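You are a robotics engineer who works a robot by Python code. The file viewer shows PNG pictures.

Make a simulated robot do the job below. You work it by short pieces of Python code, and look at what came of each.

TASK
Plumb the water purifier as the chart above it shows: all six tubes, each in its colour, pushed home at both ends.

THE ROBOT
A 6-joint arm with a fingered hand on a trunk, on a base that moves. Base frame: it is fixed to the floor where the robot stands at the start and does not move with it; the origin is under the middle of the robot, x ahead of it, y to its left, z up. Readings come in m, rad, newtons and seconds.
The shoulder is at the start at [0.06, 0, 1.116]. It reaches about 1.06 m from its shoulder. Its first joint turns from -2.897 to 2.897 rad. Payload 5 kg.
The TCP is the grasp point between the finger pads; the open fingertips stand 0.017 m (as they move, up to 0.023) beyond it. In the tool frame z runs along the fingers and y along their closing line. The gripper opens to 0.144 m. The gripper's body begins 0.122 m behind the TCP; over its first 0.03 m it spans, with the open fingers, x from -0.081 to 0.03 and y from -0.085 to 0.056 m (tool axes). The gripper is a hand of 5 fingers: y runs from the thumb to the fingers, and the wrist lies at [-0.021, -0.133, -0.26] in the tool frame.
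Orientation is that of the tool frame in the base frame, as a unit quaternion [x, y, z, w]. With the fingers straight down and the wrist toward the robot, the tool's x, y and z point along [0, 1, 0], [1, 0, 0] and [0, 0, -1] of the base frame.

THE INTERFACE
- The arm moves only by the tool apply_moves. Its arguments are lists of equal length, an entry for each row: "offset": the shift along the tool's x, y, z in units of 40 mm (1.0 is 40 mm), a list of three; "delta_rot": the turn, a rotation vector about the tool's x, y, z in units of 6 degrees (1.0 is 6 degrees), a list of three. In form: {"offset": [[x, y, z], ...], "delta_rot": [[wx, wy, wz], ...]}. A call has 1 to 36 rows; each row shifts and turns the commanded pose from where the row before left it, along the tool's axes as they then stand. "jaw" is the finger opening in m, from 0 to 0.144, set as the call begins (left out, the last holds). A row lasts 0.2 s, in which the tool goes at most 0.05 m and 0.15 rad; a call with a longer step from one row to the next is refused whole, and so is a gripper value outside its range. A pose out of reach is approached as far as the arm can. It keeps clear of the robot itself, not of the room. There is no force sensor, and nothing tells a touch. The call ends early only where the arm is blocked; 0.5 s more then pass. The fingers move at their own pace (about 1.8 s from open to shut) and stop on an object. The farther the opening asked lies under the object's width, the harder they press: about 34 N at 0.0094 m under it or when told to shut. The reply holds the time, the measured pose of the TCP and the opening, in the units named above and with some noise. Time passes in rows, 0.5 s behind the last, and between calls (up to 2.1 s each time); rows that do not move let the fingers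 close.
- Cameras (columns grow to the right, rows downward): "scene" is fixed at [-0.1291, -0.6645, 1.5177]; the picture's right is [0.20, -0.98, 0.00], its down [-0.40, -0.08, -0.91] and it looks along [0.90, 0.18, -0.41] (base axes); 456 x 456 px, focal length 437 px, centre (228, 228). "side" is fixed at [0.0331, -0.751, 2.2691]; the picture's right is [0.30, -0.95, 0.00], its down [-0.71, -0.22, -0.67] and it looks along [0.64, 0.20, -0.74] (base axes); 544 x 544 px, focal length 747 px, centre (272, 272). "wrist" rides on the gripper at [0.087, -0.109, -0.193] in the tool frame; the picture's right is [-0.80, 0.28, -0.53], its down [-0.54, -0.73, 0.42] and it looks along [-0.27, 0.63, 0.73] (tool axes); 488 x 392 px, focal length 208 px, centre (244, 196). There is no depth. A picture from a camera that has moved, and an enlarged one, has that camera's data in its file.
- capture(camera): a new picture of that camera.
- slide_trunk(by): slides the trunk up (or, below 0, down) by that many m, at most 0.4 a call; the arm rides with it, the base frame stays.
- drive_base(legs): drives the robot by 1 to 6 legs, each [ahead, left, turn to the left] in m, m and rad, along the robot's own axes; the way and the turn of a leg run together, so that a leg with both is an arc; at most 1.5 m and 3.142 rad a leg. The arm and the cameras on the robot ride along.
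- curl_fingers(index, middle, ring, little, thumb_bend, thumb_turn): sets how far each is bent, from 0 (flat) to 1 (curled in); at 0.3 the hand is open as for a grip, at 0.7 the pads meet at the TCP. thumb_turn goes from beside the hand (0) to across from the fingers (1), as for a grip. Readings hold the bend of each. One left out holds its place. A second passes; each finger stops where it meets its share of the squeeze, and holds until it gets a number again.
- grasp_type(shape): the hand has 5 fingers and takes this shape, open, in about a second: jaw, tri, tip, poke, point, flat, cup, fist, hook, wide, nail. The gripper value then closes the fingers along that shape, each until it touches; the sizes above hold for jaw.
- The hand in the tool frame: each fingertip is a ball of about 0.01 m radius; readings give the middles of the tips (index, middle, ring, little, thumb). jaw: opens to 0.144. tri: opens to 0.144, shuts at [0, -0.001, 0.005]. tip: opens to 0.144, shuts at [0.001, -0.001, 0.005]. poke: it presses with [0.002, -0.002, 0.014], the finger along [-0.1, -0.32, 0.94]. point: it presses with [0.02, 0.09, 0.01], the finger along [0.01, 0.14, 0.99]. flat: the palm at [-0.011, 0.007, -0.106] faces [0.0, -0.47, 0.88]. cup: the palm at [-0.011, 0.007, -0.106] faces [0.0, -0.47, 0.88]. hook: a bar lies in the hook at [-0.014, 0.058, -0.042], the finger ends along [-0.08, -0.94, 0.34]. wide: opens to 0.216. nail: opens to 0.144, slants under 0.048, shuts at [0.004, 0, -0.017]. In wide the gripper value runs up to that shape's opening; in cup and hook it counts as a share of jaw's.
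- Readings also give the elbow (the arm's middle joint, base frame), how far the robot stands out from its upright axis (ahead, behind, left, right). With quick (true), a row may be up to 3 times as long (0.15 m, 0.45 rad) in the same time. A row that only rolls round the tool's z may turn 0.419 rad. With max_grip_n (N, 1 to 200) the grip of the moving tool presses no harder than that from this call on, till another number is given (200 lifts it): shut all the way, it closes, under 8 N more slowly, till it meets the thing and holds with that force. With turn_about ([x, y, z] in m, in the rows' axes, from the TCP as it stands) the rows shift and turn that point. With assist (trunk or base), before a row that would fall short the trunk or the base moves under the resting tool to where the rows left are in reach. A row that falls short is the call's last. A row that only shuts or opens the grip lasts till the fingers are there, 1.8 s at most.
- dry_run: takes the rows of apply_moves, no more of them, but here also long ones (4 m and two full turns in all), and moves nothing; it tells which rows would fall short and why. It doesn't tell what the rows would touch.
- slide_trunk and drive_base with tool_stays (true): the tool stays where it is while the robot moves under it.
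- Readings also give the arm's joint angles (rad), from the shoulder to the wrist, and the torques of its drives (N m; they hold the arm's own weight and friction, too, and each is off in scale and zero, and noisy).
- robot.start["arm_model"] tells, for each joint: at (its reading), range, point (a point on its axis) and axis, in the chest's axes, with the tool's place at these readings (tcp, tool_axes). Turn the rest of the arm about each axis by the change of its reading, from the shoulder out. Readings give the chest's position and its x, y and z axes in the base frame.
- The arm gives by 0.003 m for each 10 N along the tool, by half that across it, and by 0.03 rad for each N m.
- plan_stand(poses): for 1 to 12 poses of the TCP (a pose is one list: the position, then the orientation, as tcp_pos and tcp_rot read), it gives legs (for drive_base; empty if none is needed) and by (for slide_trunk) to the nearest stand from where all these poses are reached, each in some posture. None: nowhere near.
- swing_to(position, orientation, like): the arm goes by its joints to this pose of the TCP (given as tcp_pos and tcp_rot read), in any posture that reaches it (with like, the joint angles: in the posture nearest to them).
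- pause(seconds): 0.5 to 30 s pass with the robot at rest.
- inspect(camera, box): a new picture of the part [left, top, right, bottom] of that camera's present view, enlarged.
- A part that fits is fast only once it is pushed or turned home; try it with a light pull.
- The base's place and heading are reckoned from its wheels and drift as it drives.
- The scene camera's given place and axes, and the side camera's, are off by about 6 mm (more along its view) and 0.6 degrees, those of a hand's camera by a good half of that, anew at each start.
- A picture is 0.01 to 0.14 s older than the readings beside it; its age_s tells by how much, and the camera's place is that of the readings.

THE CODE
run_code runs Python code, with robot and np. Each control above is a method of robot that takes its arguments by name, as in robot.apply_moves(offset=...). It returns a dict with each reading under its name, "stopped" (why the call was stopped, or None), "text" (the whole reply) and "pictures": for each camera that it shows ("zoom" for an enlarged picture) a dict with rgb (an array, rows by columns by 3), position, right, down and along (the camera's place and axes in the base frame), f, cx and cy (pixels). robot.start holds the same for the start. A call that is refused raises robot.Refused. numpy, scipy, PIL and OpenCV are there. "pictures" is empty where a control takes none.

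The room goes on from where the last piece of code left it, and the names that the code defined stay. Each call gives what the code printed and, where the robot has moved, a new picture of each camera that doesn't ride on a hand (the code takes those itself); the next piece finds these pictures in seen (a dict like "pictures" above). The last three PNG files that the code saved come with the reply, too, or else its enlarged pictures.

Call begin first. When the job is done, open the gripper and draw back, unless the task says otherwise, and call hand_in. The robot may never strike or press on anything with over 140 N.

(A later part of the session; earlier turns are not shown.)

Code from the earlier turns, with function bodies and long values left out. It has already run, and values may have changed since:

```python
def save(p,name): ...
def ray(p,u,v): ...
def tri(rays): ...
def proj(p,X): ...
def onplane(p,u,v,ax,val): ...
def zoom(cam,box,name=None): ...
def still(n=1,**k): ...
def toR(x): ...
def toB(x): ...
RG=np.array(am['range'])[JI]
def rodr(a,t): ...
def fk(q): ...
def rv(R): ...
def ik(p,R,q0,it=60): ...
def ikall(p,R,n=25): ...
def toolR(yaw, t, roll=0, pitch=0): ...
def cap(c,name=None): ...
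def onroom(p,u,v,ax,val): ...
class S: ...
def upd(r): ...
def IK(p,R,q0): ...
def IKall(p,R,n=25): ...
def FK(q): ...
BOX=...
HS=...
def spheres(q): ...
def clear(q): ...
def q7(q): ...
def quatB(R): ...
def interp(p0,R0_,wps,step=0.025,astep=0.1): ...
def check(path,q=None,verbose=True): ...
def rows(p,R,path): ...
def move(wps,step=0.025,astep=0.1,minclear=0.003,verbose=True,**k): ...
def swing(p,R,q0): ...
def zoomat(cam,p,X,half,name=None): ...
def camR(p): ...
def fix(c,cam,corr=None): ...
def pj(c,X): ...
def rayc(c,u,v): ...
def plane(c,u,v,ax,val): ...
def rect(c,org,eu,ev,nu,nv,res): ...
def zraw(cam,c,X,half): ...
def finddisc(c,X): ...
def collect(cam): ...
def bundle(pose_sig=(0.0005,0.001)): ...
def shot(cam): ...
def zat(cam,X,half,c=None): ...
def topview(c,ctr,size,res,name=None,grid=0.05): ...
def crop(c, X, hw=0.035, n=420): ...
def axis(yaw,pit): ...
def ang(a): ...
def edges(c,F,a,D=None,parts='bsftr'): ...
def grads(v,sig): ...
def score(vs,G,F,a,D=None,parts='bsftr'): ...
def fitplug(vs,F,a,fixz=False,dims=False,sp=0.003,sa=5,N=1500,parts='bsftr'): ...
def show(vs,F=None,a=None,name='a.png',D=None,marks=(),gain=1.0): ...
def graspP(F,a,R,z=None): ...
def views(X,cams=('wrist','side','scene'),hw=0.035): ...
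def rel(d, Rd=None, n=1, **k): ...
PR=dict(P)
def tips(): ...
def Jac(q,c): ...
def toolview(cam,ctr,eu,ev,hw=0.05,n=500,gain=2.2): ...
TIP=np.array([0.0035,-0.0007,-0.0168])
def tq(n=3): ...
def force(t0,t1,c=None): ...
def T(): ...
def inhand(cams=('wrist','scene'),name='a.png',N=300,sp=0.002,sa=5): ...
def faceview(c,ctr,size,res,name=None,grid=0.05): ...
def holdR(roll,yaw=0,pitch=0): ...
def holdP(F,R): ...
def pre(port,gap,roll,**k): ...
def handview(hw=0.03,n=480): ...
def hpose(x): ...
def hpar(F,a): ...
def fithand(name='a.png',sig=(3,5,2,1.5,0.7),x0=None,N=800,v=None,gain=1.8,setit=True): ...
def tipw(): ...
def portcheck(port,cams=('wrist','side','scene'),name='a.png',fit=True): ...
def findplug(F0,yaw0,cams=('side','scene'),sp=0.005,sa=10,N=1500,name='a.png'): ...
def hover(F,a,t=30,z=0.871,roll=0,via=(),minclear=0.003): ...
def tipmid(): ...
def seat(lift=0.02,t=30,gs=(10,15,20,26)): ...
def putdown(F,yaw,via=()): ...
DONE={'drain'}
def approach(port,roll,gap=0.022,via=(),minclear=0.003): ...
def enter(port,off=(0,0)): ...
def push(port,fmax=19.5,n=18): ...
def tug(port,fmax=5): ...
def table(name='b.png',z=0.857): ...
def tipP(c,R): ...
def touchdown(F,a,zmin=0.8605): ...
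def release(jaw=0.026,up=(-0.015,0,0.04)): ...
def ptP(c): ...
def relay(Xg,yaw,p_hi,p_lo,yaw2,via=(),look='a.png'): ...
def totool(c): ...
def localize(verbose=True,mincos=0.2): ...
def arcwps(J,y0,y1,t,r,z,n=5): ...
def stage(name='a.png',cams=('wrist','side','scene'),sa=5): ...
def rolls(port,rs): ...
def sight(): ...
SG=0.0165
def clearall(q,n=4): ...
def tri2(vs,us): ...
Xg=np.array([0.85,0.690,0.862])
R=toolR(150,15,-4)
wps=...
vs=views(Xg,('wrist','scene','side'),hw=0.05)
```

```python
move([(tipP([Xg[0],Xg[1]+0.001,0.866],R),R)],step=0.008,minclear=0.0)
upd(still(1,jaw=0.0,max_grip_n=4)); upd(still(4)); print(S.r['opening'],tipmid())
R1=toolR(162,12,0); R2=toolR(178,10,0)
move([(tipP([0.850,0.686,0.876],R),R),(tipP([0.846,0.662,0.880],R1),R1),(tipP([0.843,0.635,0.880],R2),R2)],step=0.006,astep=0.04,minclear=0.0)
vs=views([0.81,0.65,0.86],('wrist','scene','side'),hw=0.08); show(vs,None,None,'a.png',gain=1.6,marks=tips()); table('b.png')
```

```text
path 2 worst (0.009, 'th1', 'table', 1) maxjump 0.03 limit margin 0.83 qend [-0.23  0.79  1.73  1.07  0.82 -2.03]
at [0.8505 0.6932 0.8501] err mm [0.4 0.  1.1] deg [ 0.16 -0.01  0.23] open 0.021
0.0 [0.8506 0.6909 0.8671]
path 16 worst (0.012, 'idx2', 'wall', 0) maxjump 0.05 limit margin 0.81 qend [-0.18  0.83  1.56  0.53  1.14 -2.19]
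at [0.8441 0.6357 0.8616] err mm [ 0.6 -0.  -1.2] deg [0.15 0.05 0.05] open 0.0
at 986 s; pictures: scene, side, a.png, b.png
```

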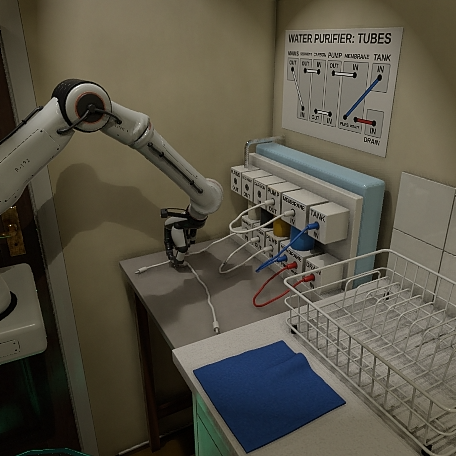

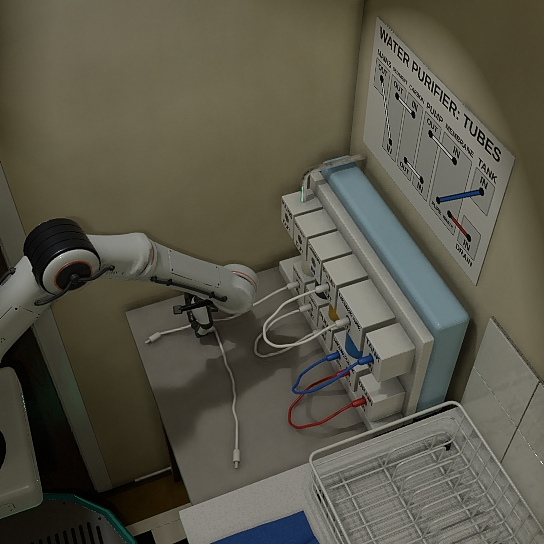

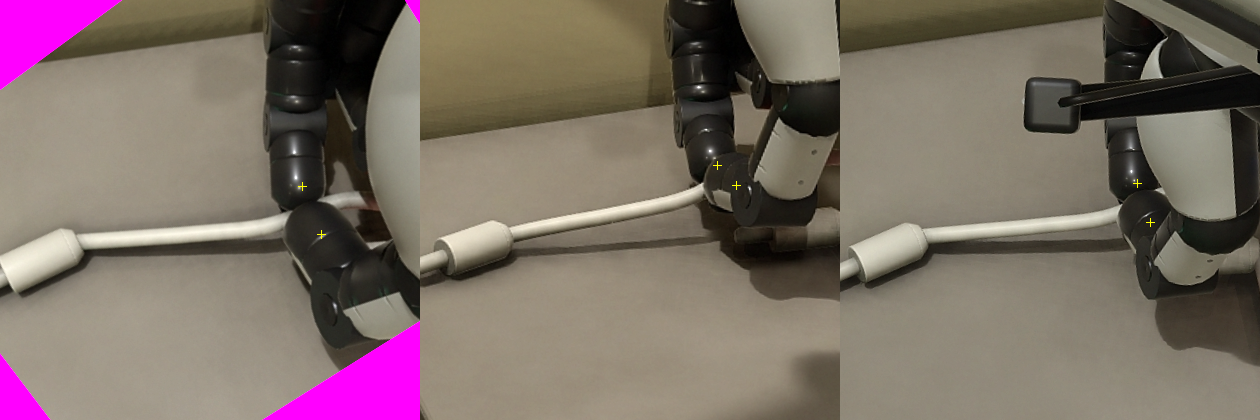

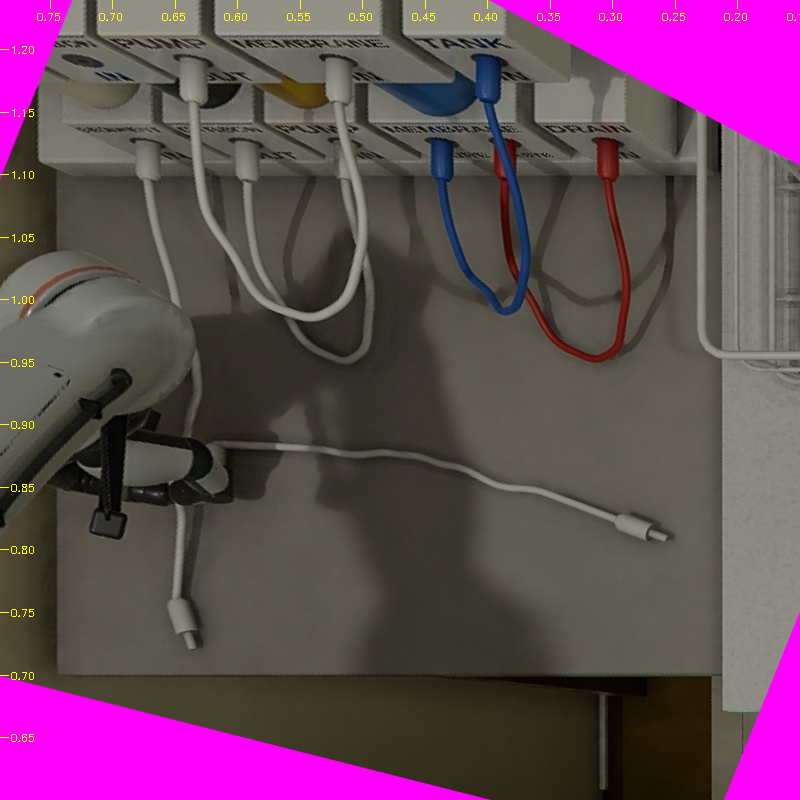

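```python
rel([0,0,-0.004],n=2); upd(still(1,jaw=0.02)); upd(still(5))
vs=views([0.81,0.65,0.86],('wrist','scene','side'),hw=0.08); show(vs,None,None,'a.png',gain=1.6,marks=tips())
rel([0,0,0.04],n=4); upd(still(3)); table('b.png')
```

```text
at 991 s; pictures: scene, side, a.png, b.png
```

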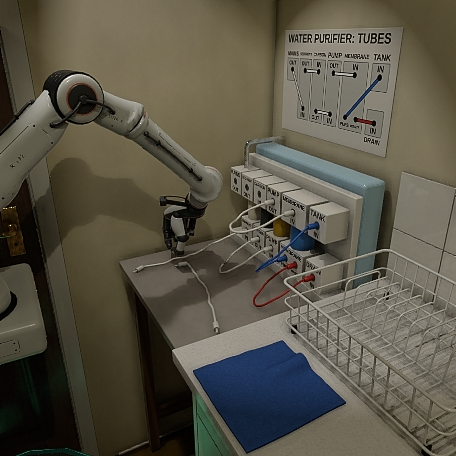

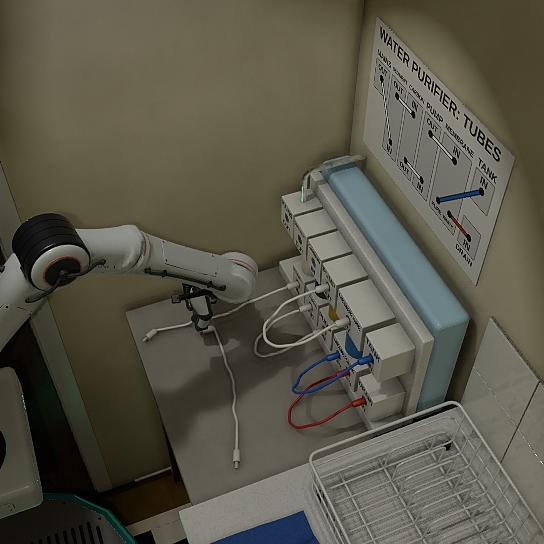

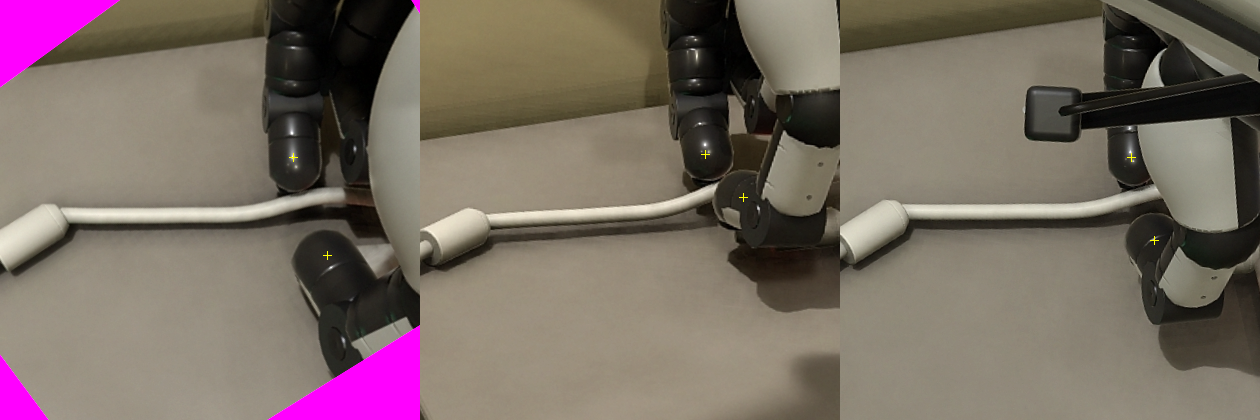

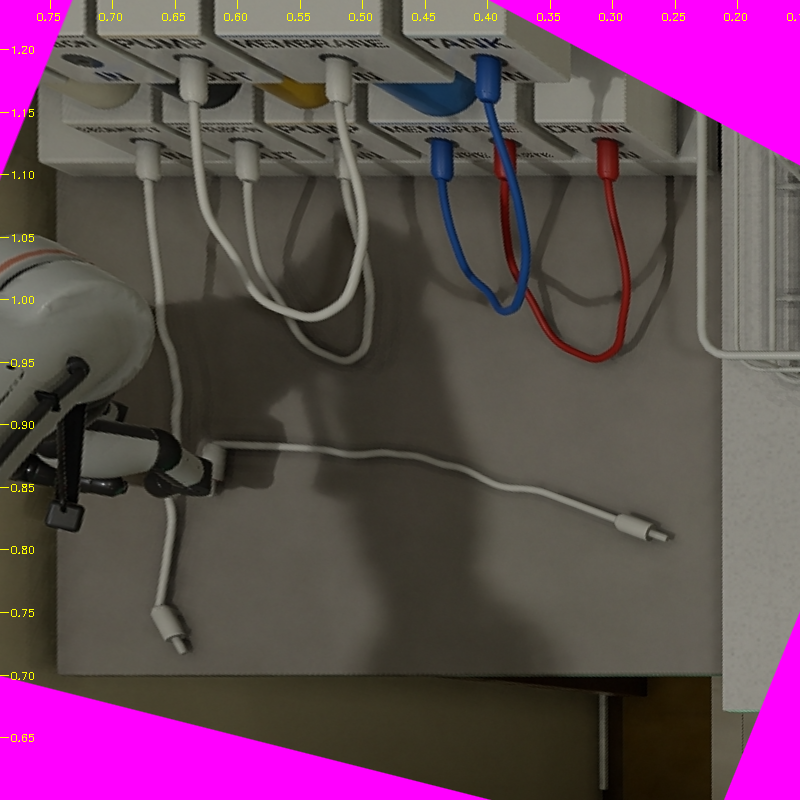

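```python
F,a=findplug([0.731,0.648],210,cams=('side','scene','wrist'),sp=0.003,sa=6)
y=ang(a)[0]%360
for t in (15,20,25,30):
    R=toolR(y,t); p=graspP(F,axis(y,0),R,0.862); q,ok=IK(p,R,S.q); print(t,ok,np.round(q,2),clear(q), clearall(q) if t==25 else '')
print(SG)
```

```text
plug [0.7289 0.647  0.859 ] [-151.1    1.4] score 0.80
15 True [-0.32  0.87  1.55  0.23  1.41 -2.47] (0.007, 'idx1', 'table') 
20 True [-0.32  0.93  1.46  0.16  1.52 -2.42] (0.007, 'idx1', 'table') 
25 True [-0.33  0.99  1.37  0.09  1.63 -2.39] (0.006, 'knuck2', 'wall') [(0.006, 'knuck2', 'wall'), (0.007, 'curl3', 'wall'), (0.007, 'idx1', 'table'), (0.008, 'th1', 'table')]
30 True [-0.33  1.06  1.28  0.01  1.75 -2.36] (0.003, 'knuck2', 'wall') 
0.0165
at 991 s; pictures: a.png
```

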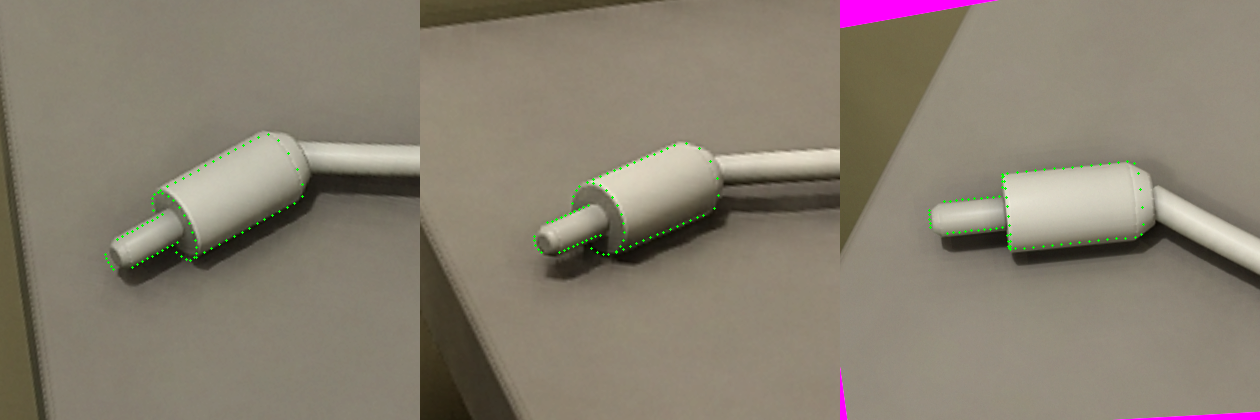

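```python
def adj(F,a,y):
    c=np.asarray(F)-SG*axis(ang(a)[0],0); return c+SG*axis(y,0),axis(y,0)
Fh_,ah_=adj(F,a,205)
F2,a2=hover(Fh_,ah_,t=25)
```

```text
path 3 worst (0.01, 'curl3', 'wall', 2) maxjump 0.02 limit margin 0.65 qend [-0.31  0.96  1.41  0.13  1.6  -2.35]
at [0.7377 0.6552 0.8554] err mm [-1.7  1.3  1.1] deg [-0.12  0.18  0.06] open 0.0289
wrist sees [0.7289 0.6473 0.8578] [-149.3    1. ] score 0.74 diff [ 0.5 -0.7 -1.2]
at 994 s; pictures: scene, side, a.png
```

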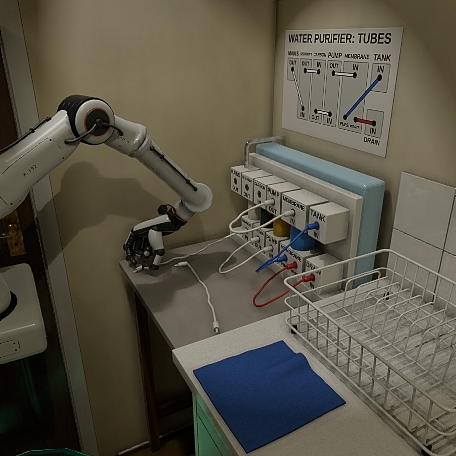

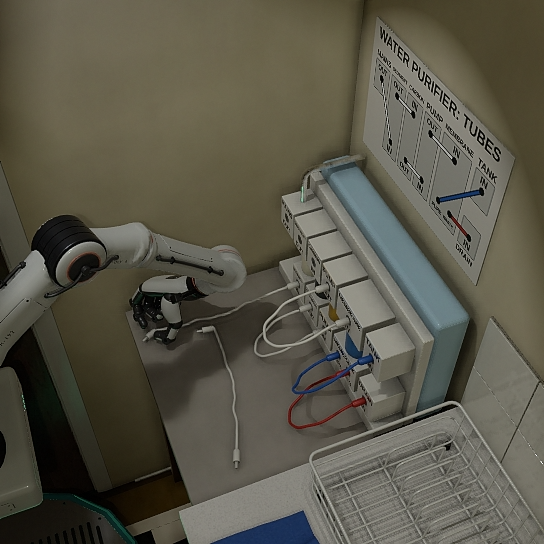

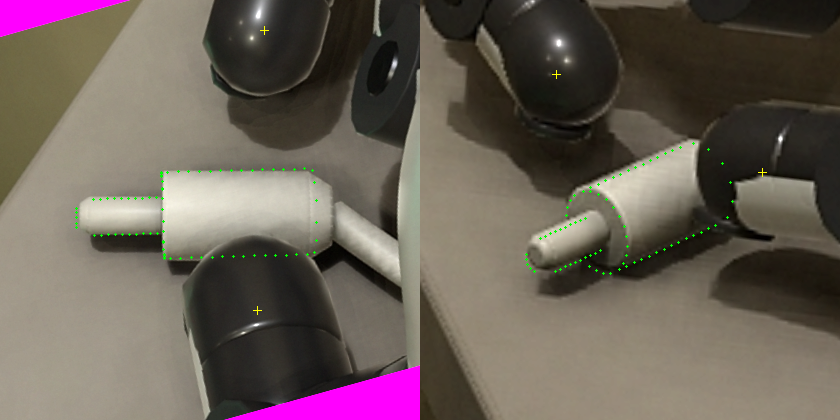

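```python
SG=0.0158
touchdown(F2,a2); x=seat(t=25,gs=(12,20,28,30))
```

```text
down 6 [0.7415 0.6579 0.8618] [-0.5 -0.2  5.1] xy err [-1.   2.6]
openings [0.0096, 0.0079, 0.0074, 0.0062, 0.006, 0.006]
hand fit s,tilt,side,dy,dz [13.6 23.  -3.9  1.7 -0.3] score 0.66 open 0.006
at 1009 s; pictures: scene, side, a.png
```

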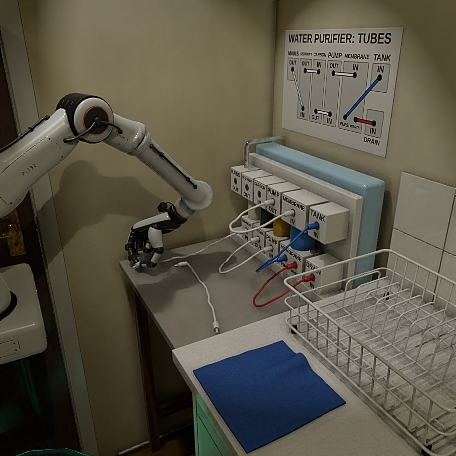

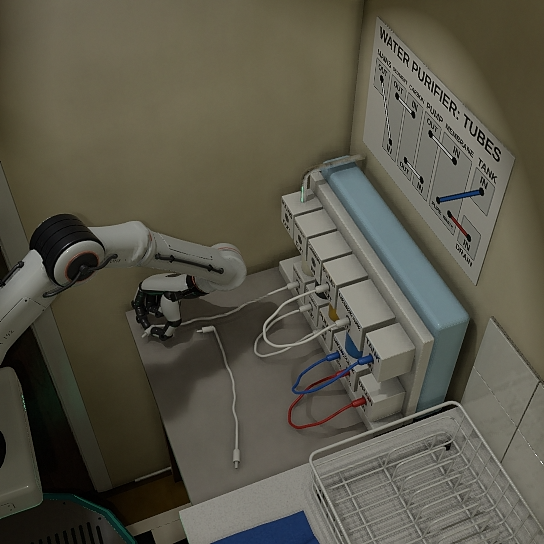

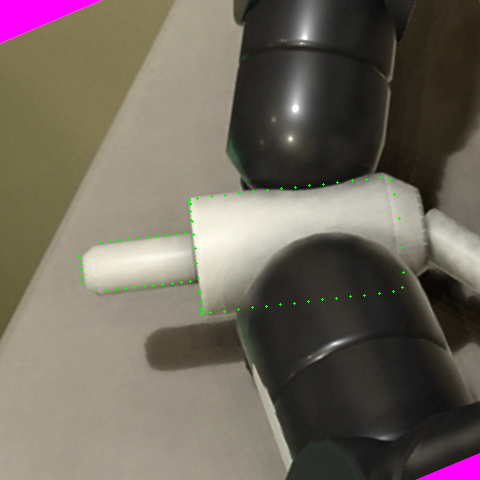

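```python
upd(still(1,jaw=0.0,max_grip_n=22))
wps=[([0.765,0.64,0.91],toolR(198,22)),([0.80,0.63,0.97],toolR(180,20)),([0.85,0.63,1.06],toolR(135,15)),([0.865,0.63,1.10],toolR(90,10))]
wps2=[([0.93,0.61,1.135],toolR(50,18,14)),([1.0,0.59,1.145],toolR(12,30,16)),([1.035,0.57,1.13],toolR(-12,35,16))]
print(check(interp(S.p,S.R,wps+wps2,0.015,0.07)))
move(wps,step=0.015,astep=0.07); fithand('a.png')
rolls('mains',(30,35,40,45,50))
```

```text
path 62 worst (0.015, 'curl3', 'wall', 0) maxjump 0.22 limit margin 0.56 qend [-0.46  0.6   1.28 -1.1   1.43  2.34]
(np.True_, (0.015, 'curl3', 'wall', 0), array([-0.456 ,  0.5961,  1.2793, -1.1   ,  1.4341,  2.3378]))
path 33 worst (0.015, 'curl3', 'wall', 0) maxjump 0.22 limit margin 0.56 qend [-0.38  0.09  2.   -0.36  0.46  0.51]
at [0.867  0.6295 1.0997] err mm [ 2.  -0.5 -0.3] deg [-0.25 -0.3  -0.24] open 0.0044
hand fit s,tilt,side,dy,dz [14.5 19.9  0.1  1.1 -0.2] score 0.56 open 0.0044
mains 30 [(True, [-0.66, 1.38, 1.9], (0.009, 'w6', 'wall')), (True, [-0.7, 1.52, 1.79], (0.004, 'idx1', 'blocks'))]
mains 35 [(True, [-0.55, 1.29, 1.89], (0.016, 'th1', 'wall')), (True, [-0.58, 1.42, 1.8], (0.004, 'idx1', 'blocks'))]
mains 40 [(True, [-0.42, 1.21, 1.87], (0.02, 'th1', 'wall')), (True, [-0.45, 1.33, 1.8], (0.004, 'idx1', 'blocks'))]
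mains 45 [(True, [-0.3, 1.13, 1.83], (0.024, 'th1', 'wall')), (True, [-0.33, 1.25, 1.78], (0.004, 'idx1', 'blocks'))]
mains 50 [(True, [-0.17, 1.07, 1.78], (0.028, 'th1', 'wall')), (True, [-0.2, 1.18, 1.74], (0.004, 'idx1', 'blocks'))]
at 1017 s; pictures: scene, side, a.png
```

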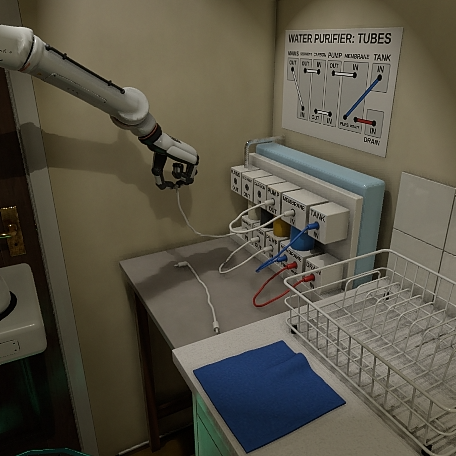

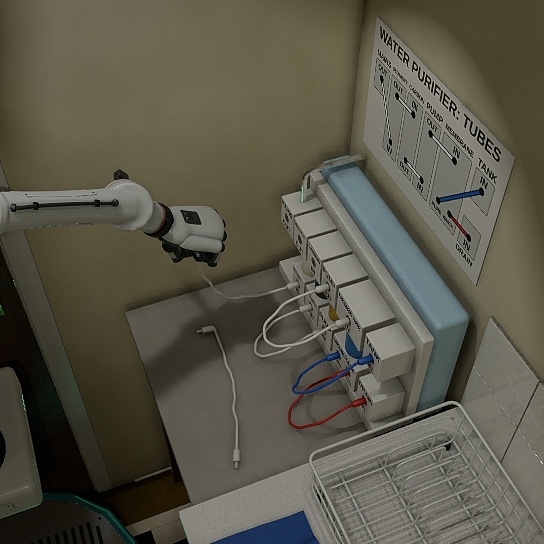

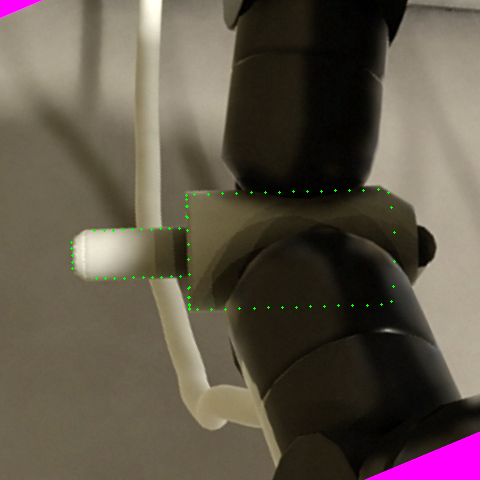

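```python
move(wps2,step=0.015,astep=0.07); stage('a.png')
```

```text
path 29 worst (0.026, 'w6', 'wall', 28) maxjump 0.09 limit margin 0.59 qend [-0.46  0.6   1.28 -1.1   1.44  2.34]
at [1.0334 0.5698 1.132 ] err mm [-1.6 -0.2  2. ] deg [ 0.17 -0.03  0.37] open 0.0045
hand fit s,tilt,side,dy,dz [13.9 19.8  1.9  0.6  0.1] score 0.68 open 0.0045
loc ['mains', 'sed_out', 'carb_in'] d mm [-0.4 -0.9  0.6] deg [-0.04 -0.01  0.04] sd [0.2 0.2 0.3]
3-view [14.  19.   0.3  0.2 -0.9] score 0.56
at 1023 s; pictures: scene, side, a.png
```

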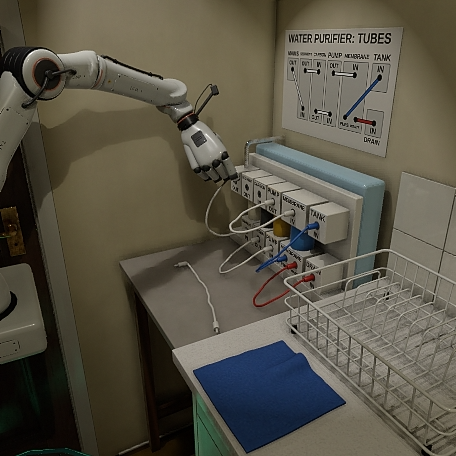

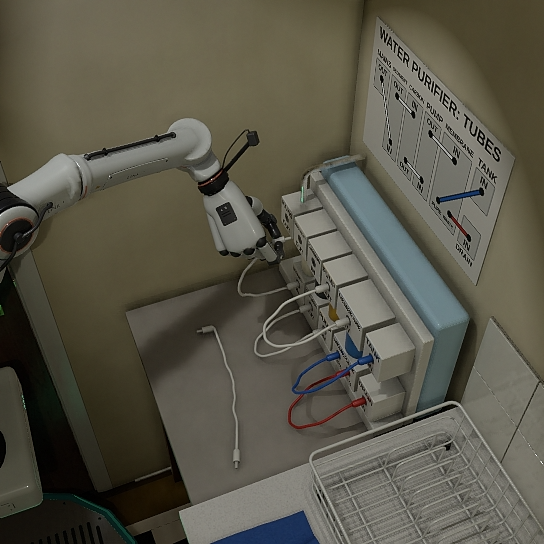

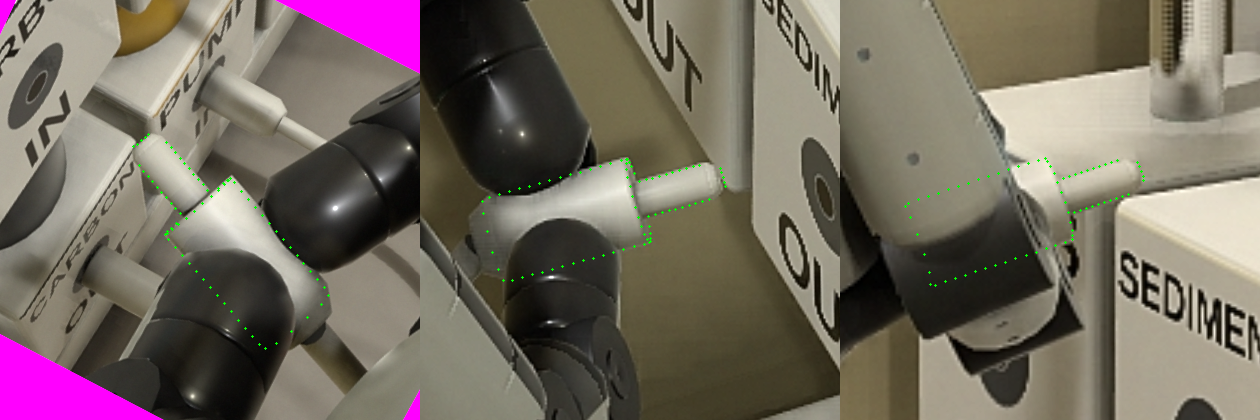

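```python
rolls('mains',(38,40,42))
p,R=pre('mains',0.04,38)
approach('mains',40,0.02,via=[(p+[0,-0.05,0.03],R)])
vs=views(PR['mains']-[0.02,0,0],('wrist','side','scene'),hw=0.04); show(vs,S.p+S.R@S.Fh,S.R@S.ah,'a.png',gain=1.6,marks=[PR['mains']])
```

```text
mains 38 [(True, [-0.47, 1.25, 1.85], (0.018, 'th1', 'wall')), (True, [-0.5, 1.38, 1.77], (0.002, 'idx1', 'blocks'))]
mains 40 [(True, [-0.42, 1.22, 1.84], (0.02, 'th1', 'wall')), (True, [-0.45, 1.34, 1.77], (0.003, 'idx1', 'blocks'))]
mains 42 [(True, [-0.37, 1.19, 1.83], (0.021, 'th1', 'wall')), (True, [-0.4, 1.31, 1.76], (0.003, 'idx1', 'blocks'))]
path 18 worst (0.02, 'th1', 'wall', 17) maxjump 0.06 limit margin 0.70 qend [-0.38  0.76  1.08 -0.42  1.23  1.84]
at [1.0523 0.6982 1.0639] err mm [-0.5  1.  -1.9] deg [-0.07  0.03 -0.45] open 0.0054
hand fit s,tilt,side,dy,dz [13.8 18.7  1.  -0.4 -0.8] score 0.55 open 0.0054
loc ['sed_out'] d mm [ 0.1 -1.7  0.2] deg [-0.   -0.01 -0.04] sd [0.3 0.2 1. ]
tip by reading [-20.7   1.   -1.7] by discs [-19.4   0.4  -1.8] dir [-1.2 -0.2]
at 1028 s; pictures: scene, side, b.png, a.png
```

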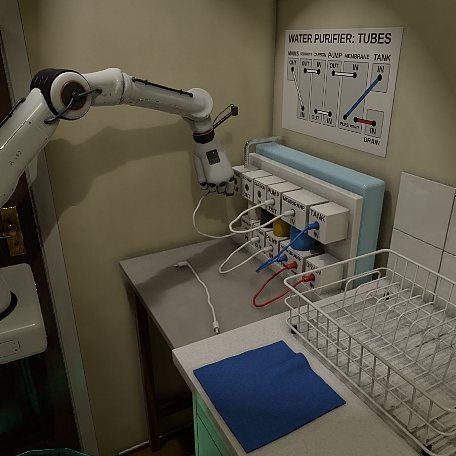

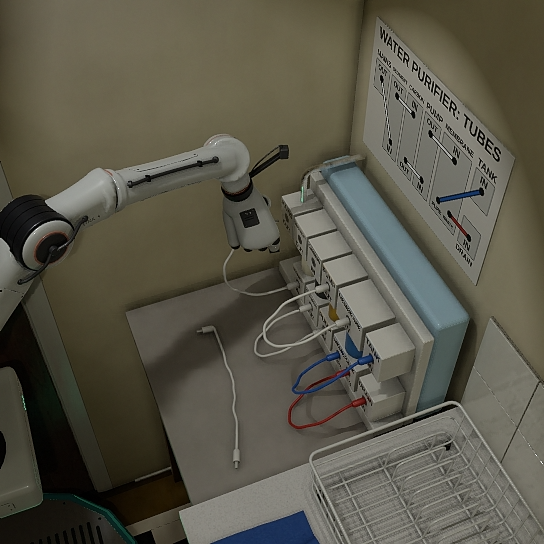

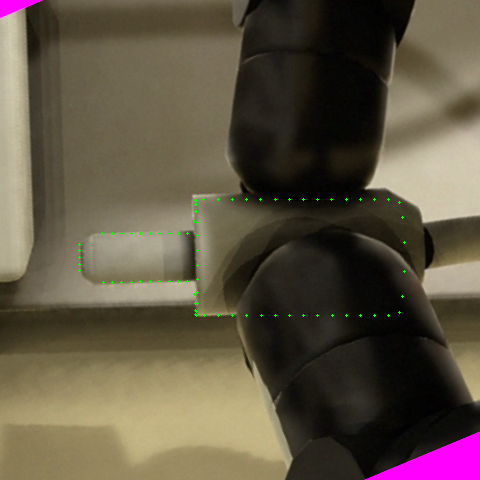

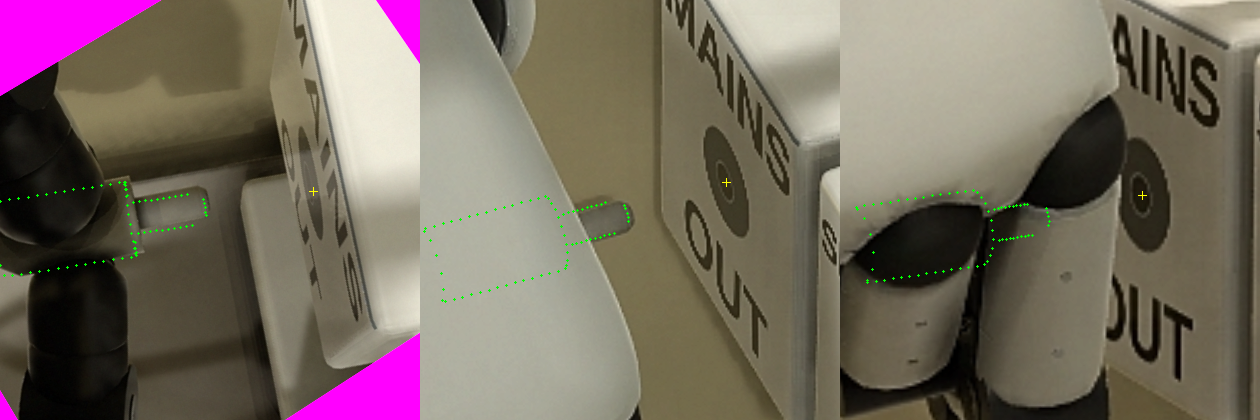

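```python
d,f=enter('mains')
if d>4.5:
    push('mains')
portcheck('mains',fit=False)
```

```text
enter [(-3.8, 0.1), (-0.9, 0.6), (-1.1, 0.4), (0.6, -0.1), (2.1, -1.4), (3.3, -2.4), (6.0, -2.6)] lat [1.3 0.6] [-2.6 -0.5 -1.5]
push [(6.5, -4.1), (7.6, -6.7), (7.7, -7.7), (8.5, -10.2), (9.1, -12.7), (12.7, -9.2), (15.5, -8.9), (15.9, -12.3), (16.2, -15.4), (15.2, -18.5), (16.8, -19.5)] lat [ 2.1 -0.3] [-19.5  -3.   -1.4] open 0.0034
mains face rel port mm [0. 0. 0.] [0. 0.] score 0.00
at 1042 s; pictures: scene, side, a.png
```

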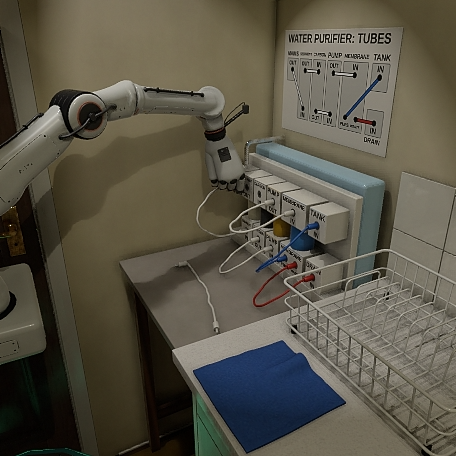

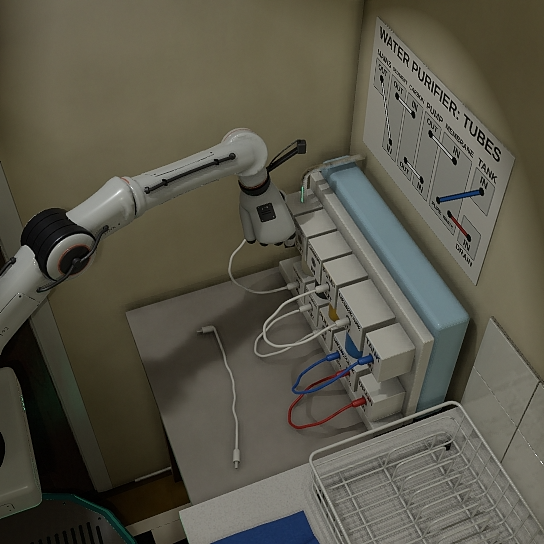

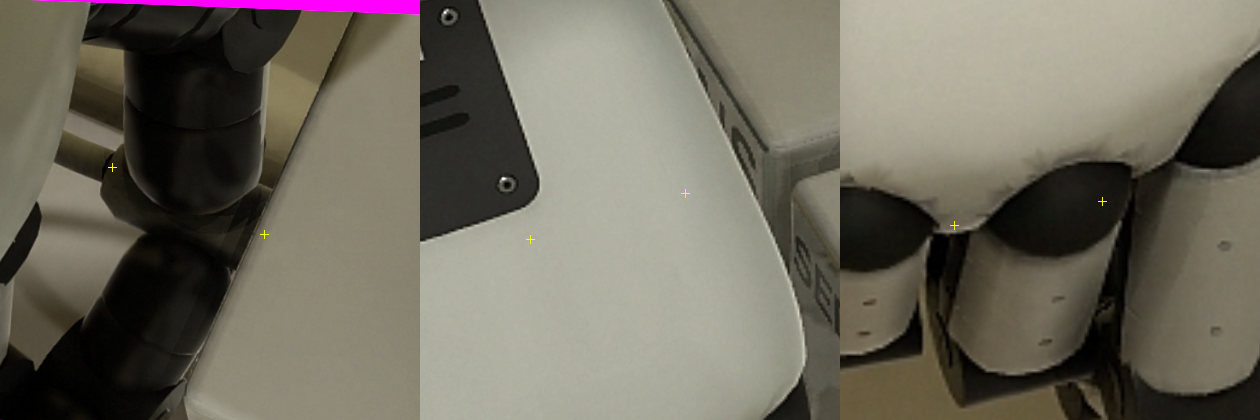

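```python
tug('mains'); release(0.024,(-0.016,-0.024,0.03))
move([([1.0,0.60,1.19],toolR(5,28,22))],step=0.015,astep=0.06)
portcheck('mains')
```

```text
tug [(16.7, -15.6), (16.6, -10.3), (16.3, -3.4), (15.4, 2.1), (15.0, 5.4)]
path 10 worst (0.032, 'idx1', 'blocks', 0) maxjump 0.05 limit margin 1.00 qend [-0.41  0.41  1.36 -0.83  1.33  1.91]
at [0.9996 0.601  1.1884] err mm [-0.4  1.  -1.6] deg [ 0.19 -0.09  0.11] open 0.0246
mains face rel port mm [ 0.3  1.6 -0.6] [ 1.5 -1.9] score 0.73
at 1051 s; pictures: scene, side, a.png
```

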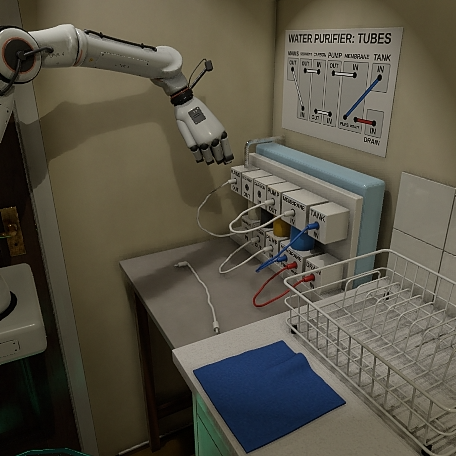

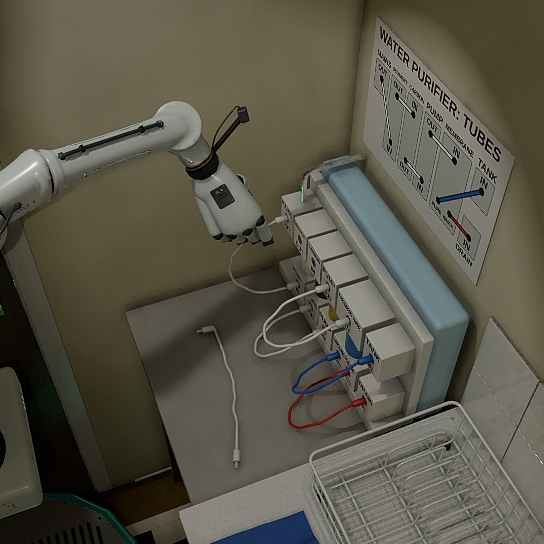

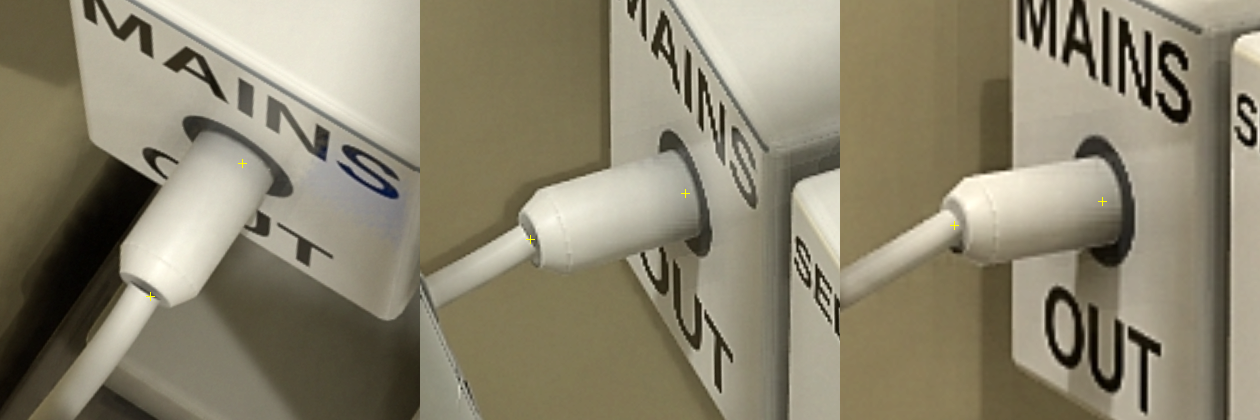

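```python
DONE.add('mains'); table('b.png')
F,a=findplug([0.814,0.27],250,sp=0.003,sa=6)
y=ang(a)[0]%360
for yy in (y,y-15,y-30):
  for t in (20,25,30):
    R=toolR(yy,t); p=graspP(F,axis(y,0),R,0.862); q,ok=IK(p,R,np.array([-0.5,0.9,1.4,0.0,1.6,-2.6])); print(round(yy),t,ok,np.round(q,2),clear(q))
print(RG)
```

```text
plug [0.8136 0.2688 0.8578] [-110.7    1.3] score 0.83
249 20 False [ 0.08  1.06  1.21 -0.73  1.94 -3.  ] (0.012, 'idx1', 'table')
249 25 False [ 0.06  1.09  1.17 -0.8   1.99 -3.  ] (0.011, 'curl3', 'table')
249 30 False [ 0.03  1.13  1.13 -0.88  2.05 -3.  ] (0.004, 'curl3', 'table')
234 20 False [ 0.15  1.1   1.13 -0.63  2.   -3.  ] (0.01, 'idx1', 'table')
234 25 False [ 0.13  1.14  1.07 -0.72  2.08 -3.  ] (0.01, 'idx1', 'table')
234 30 False [ 0.1   1.2   1.   -0.81  2.18 -3.  ] (0.006, 'curl2', 'table')
219 20 False [ 0.22  1.11  1.1  -0.51  2.   -3.  ] (0.008, 'idx1', 'table')
219 25 False [ 0.19  1.17  1.01 -0.6   2.11 -3.  ] (0.008, 'idx1', 'table')
219 30 False [ 0.17  1.24  0.92 -0.71  2.24 -3.  ] (0.008, 'idx1', 'table')
[[-2.8623  2.8623]
 [-1.4661  2.0595]
 [ 0.0349  2.5656]
 [-2.8623  2.8623]
 [-2.8623  2.8623]
 [-3.002   3.002 ]]
at 1051 s; pictures: b.png, a.png
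```

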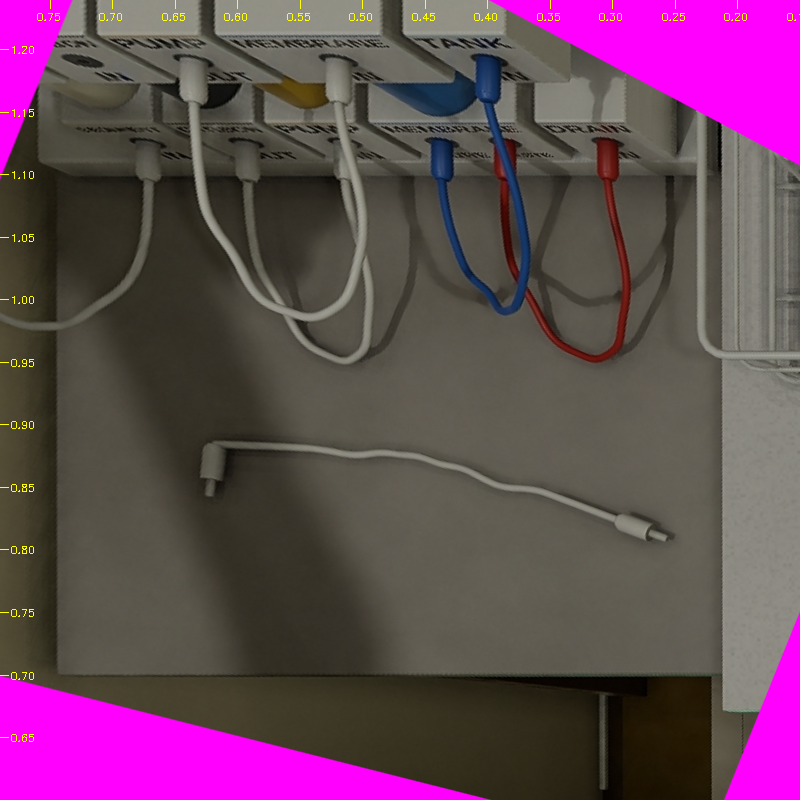

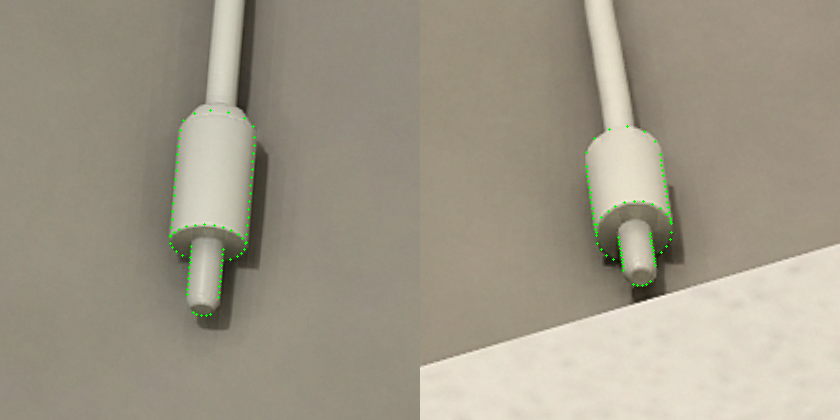

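```python
R=toolR(y,25); p=graspP(F,axis(y,0),R,0.862)
sols=IKall(p,R); print(sols)
```

```text
[array([ 0.0614,  1.095 ,  1.165 , -0.8067,  1.995 ,  2.9744]), array([ 0.0613,  1.095 ,  1.165 , -2.6301, -1.9951,  1.1512])]
at 1051 s; pictures: none, as the robot has not moved
```

```python
q0=sols[0]
for P_,yy in (([0.82,0.285,0.845],249),([0.82,0.285,0.845],256),([0.82,0.285,0.845],265),([0.84,0.33,0.95],270),([0.87,0.38,1.05],285),([0.93,0.45,1.12],310),([1.0,0.52,1.14],335),([1.035,0.55,1.13],348)):
    out=[]
    for t,roll in ((25,0),(35,0),(45,0),(35,-12),(45,-12),(45,12)):
        q,ok=IK(np.array(P_),toolR(yy,t,roll),np.r_[q0[:5],2.6]); out.append('%d/%d:%s %.2f %.2f %.3f'%(t,roll,'ok' if ok else 'NO',q[4],q[5],clear(q)[0]))
    print(P_,yy,out)
```

```text
[0.82, 0.285, 0.845] 249 ['25/0:ok 2.01 2.97 0.006', '35/0:NO 2.15 3.00 0.003', '45/0:NO 2.34 3.00 -0.012', '35/-12:ok 2.75 2.45 -0.006', '45/-12:NO 2.86 -3.00 -0.055', '45/12:NO 1.94 3.00 -0.010']
[0.82, 0.285, 0.845] 256 ['25/0:ok 1.95 2.94 0.006', '35/0:NO 2.06 3.00 0.003', '45/0:NO 2.21 3.00 -0.011', '35/-12:ok 2.55 2.56 -0.006', '45/-12:ok 2.75 2.47 -0.009', '45/12:NO 1.84 3.00 -0.010']
[0.82, 0.285, 0.845] 265 ['25/0:ok 1.86 2.91 0.006', '35/0:NO 1.94 3.00 0.003', '45/0:NO 2.05 3.00 -0.010', '35/-12:ok 2.35 2.64 -0.006', '45/-12:ok 2.45 2.68 -0.009', '45/12:NO 1.72 3.00 -0.010']
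[0.84, 0.33, 0.95] 270 ['25/0:ok 2.09 2.74 0.091', '35/0:ok 2.16 2.84 0.082', '45/0:ok 2.25 2.91 0.077', '35/-12:ok 2.61 2.39 0.038', '45/-12:ok 2.69 2.42 0.045', '45/12:NO 1.92 3.00 0.092']
[0.87, 0.38, 1.05] 285 ['25/0:ok 2.29 2.44 0.155', '35/0:ok 2.31 2.57 0.127', '45/0:ok 2.35 2.67 0.095', '35/-12:ok 2.81 2.03 0.099', '45/-12:ok 2.80 2.16 0.087', '45/12:NO 2.02 3.00 0.105']
[0.93, 0.45, 1.12] 310 ['25/0:ok 2.32 2.09 0.067', '35/0:ok 2.24 2.30 0.039', '45/0:ok 2.20 2.49 0.014', '35/-12:ok 2.62 1.89 0.014', '45/-12:ok 2.50 2.13 -0.007', '45/12:ok 1.91 2.78 0.038']
[1.0, 0.52, 1.14] 335 ['25/0:ok 2.09 1.90 0.007', '35/0:ok 1.93 2.19 -0.009', '45/0:ok 1.84 2.45 -0.023', '35/-12:ok 2.18 1.95 -0.044', '45/-12:ok 2.06 2.23 -0.050', '45/12:ok 1.61 2.64 0.012']
[1.035, 0.55, 1.13] 348 ['25/0:ok 1.88 1.87 -0.005', '35/0:ok 1.69 2.19 -0.013', '45/0:ok 1.58 2.48 -0.020', '35/-12:ok 1.90 2.03 -0.050', '45/-12:ok 1.78 2.32 -0.050', '45/12:ok 1.37 2.61 0.017']
at 1051 s; pictures: none, as the robot has not moved
```

```python
carry=[([0.83,0.31,0.90],toolR(260,27,0)),([0.85,0.35,0.98],toolR(275,38,2)),([0.88,0.39,1.06],toolR(290,45,5)),([0.93,0.45,1.12],toolR(312,45,12)),([1.0,0.52,1.14],toolR(335,42,15)),([1.035,0.55,1.13],toolR(348,38,14))]
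Fh_,ah_=adj(F,a,253); R=toolR(253,24)
print(check(interp(S.p,S.R,carry[::-1][1:]+[(graspP(Fh_,ah_,R,0.9),R),(graspP(Fh_,ah_,R,0.861),R)]+carry,0.02,0.08)))
F2,a2=hover(Fh_,ah_,t=24,via=[([0.98,0.53,1.17],toolR(335,35,15))]+carry[::-1][2:5])
```

```text
path 65 worst (0.006, 'idx1', 'table', 34) maxjump 0.10 limit margin 0.05 qend [-0.45  0.57  1.34 -1.16  1.4   2.41]
(np.True_, (0.006, 'idx1', 'table', 34), array([-0.4502,  0.5748,  1.3423, -1.1636,  1.3996,  2.4143]))
path 32 worst (0.031, 'w6', 'wall', 8) maxjump 0.08 limit margin 0.10 qend [ 0.05  1.    1.23 -0.85  2.02  2.9 ]
at [0.8186 0.2816 0.8842] err mm [ 1.1  1.3 -0. ] deg [-0.04  0.14 -0.24] open 0.0275
path 3 worst (0.016, 'idx1', 'table', 2) maxjump 0.02 limit margin 0.06 qend [ 0.05  1.05  1.21 -0.82  1.97  2.94]
at [0.8155 0.2804 0.8558] err mm [-2.   0.   1.6] deg [0.13 0.04 0.25] open 0.0275
wrist sees [0.8148 0.2688 0.8578] [-110.4    1. ] score 0.75 diff [ 0.2  0.3 -0. ]
at 1060 s; pictures: scene, side, a.png
```

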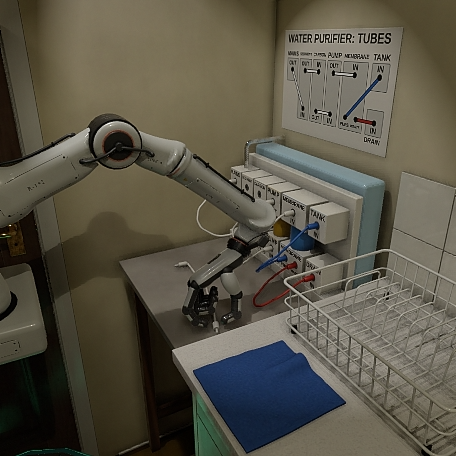

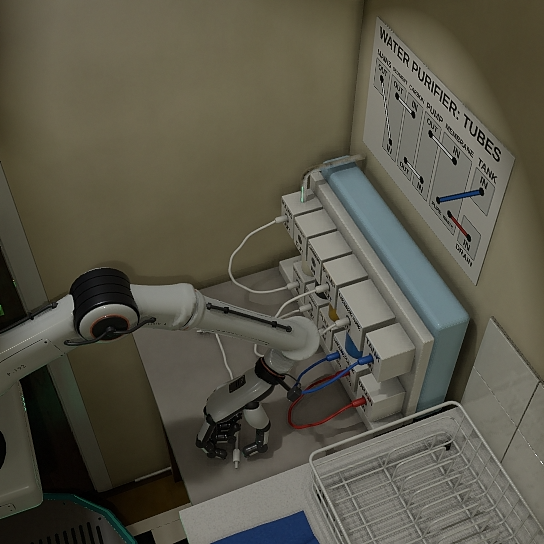

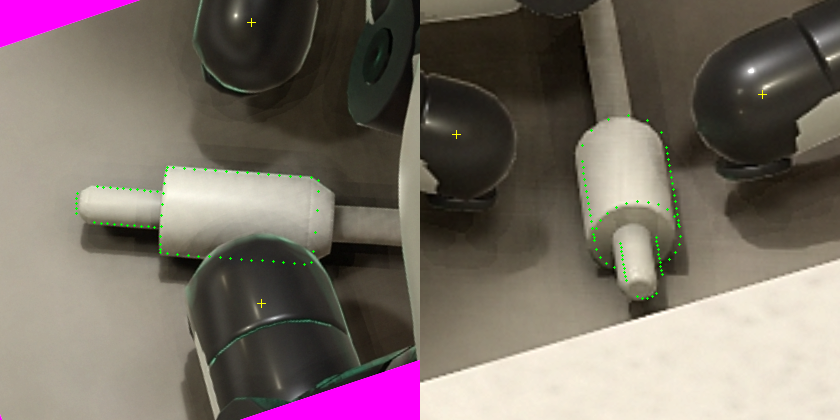

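```python
for n,c,r in spheres(S.q):
    if n in ('cam','w7','w6','w56','palm2'): print(n,np.round(c,3),r)
SG=0.0165
touchdown(F2,a2); x=seat(t=24,gs=(12,20,28,30))
```

```text
cam [0.927 0.245 1.079] 0.018
palm2 [0.908 0.348 1.011] 0.045
w7 [0.932 0.352 1.033] 0.048
w6 [0.979 0.361 1.084] 0.05
w56 [0.936 0.363 1.12 ] 0.055
down 4 [0.82   0.2849 0.8613] [1.2 0.5 5.9] xy err [-0.6  0.6]
openings [0.0099, 0.0079, 0.0076, 0.0072, 0.0064, 0.006]
hand fit s,tilt,side,dy,dz [15.2 20.9 -0.8  2.  -0.5] score 0.72 open 0.006
at 1073 s; pictures: scene, side, a.png
```

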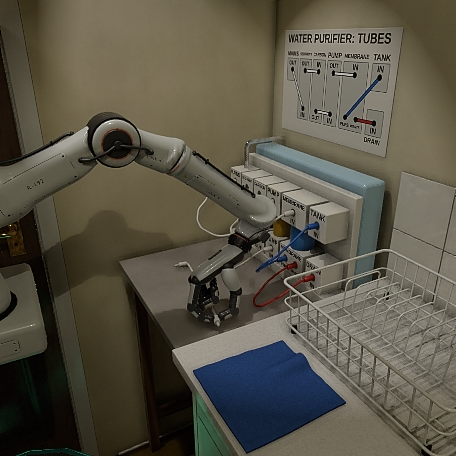

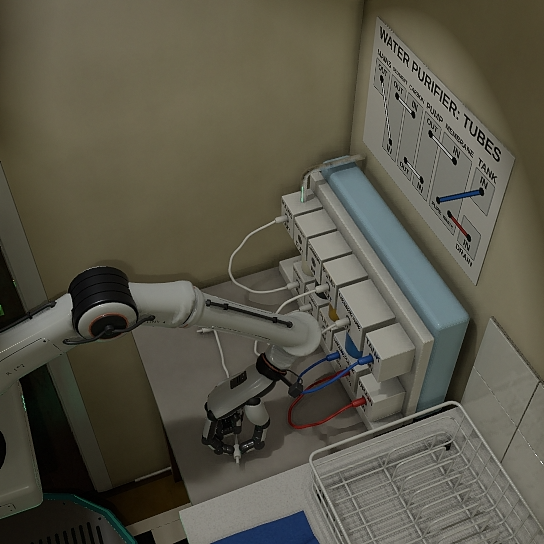

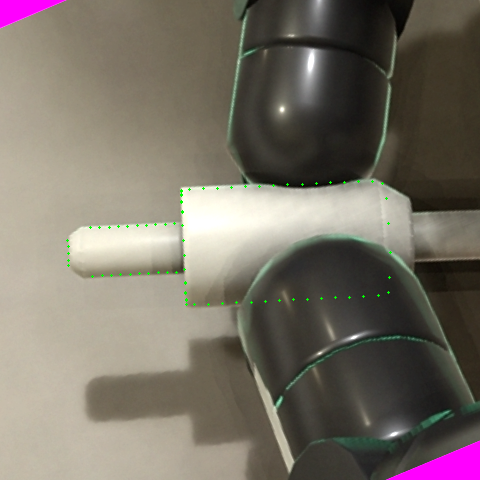

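```python
upd(still(1,jaw=0.0,max_grip_n=24))
c1=[([0.815,0.30,0.93],toolR(256,32,0)),([0.84,0.35,1.0],toolR(272,42,2)),([0.88,0.39,1.07],toolR(290,48,5))]
move(c1,step=0.015,astep=0.07); fithand('a.png'); table('b.png')
```

```text
path 18 worst (0.04, 'idx1', 'table', 0) maxjump 0.05 limit margin 0.07 qend [-0.37  0.75  1.33 -1.43  2.21  2.81]
at [0.8791 0.3911 1.0687] err mm [-0.9  1.1 -1.3] deg [-0.21 -0.01 -0.07] open 0.0048
hand fit s,tilt,side,dy,dz [15.1 20.6 -0.4  1.  -0.2] score 0.69 open 0.0048
at 1079 s; pictures: scene, side, a.png, b.png
```

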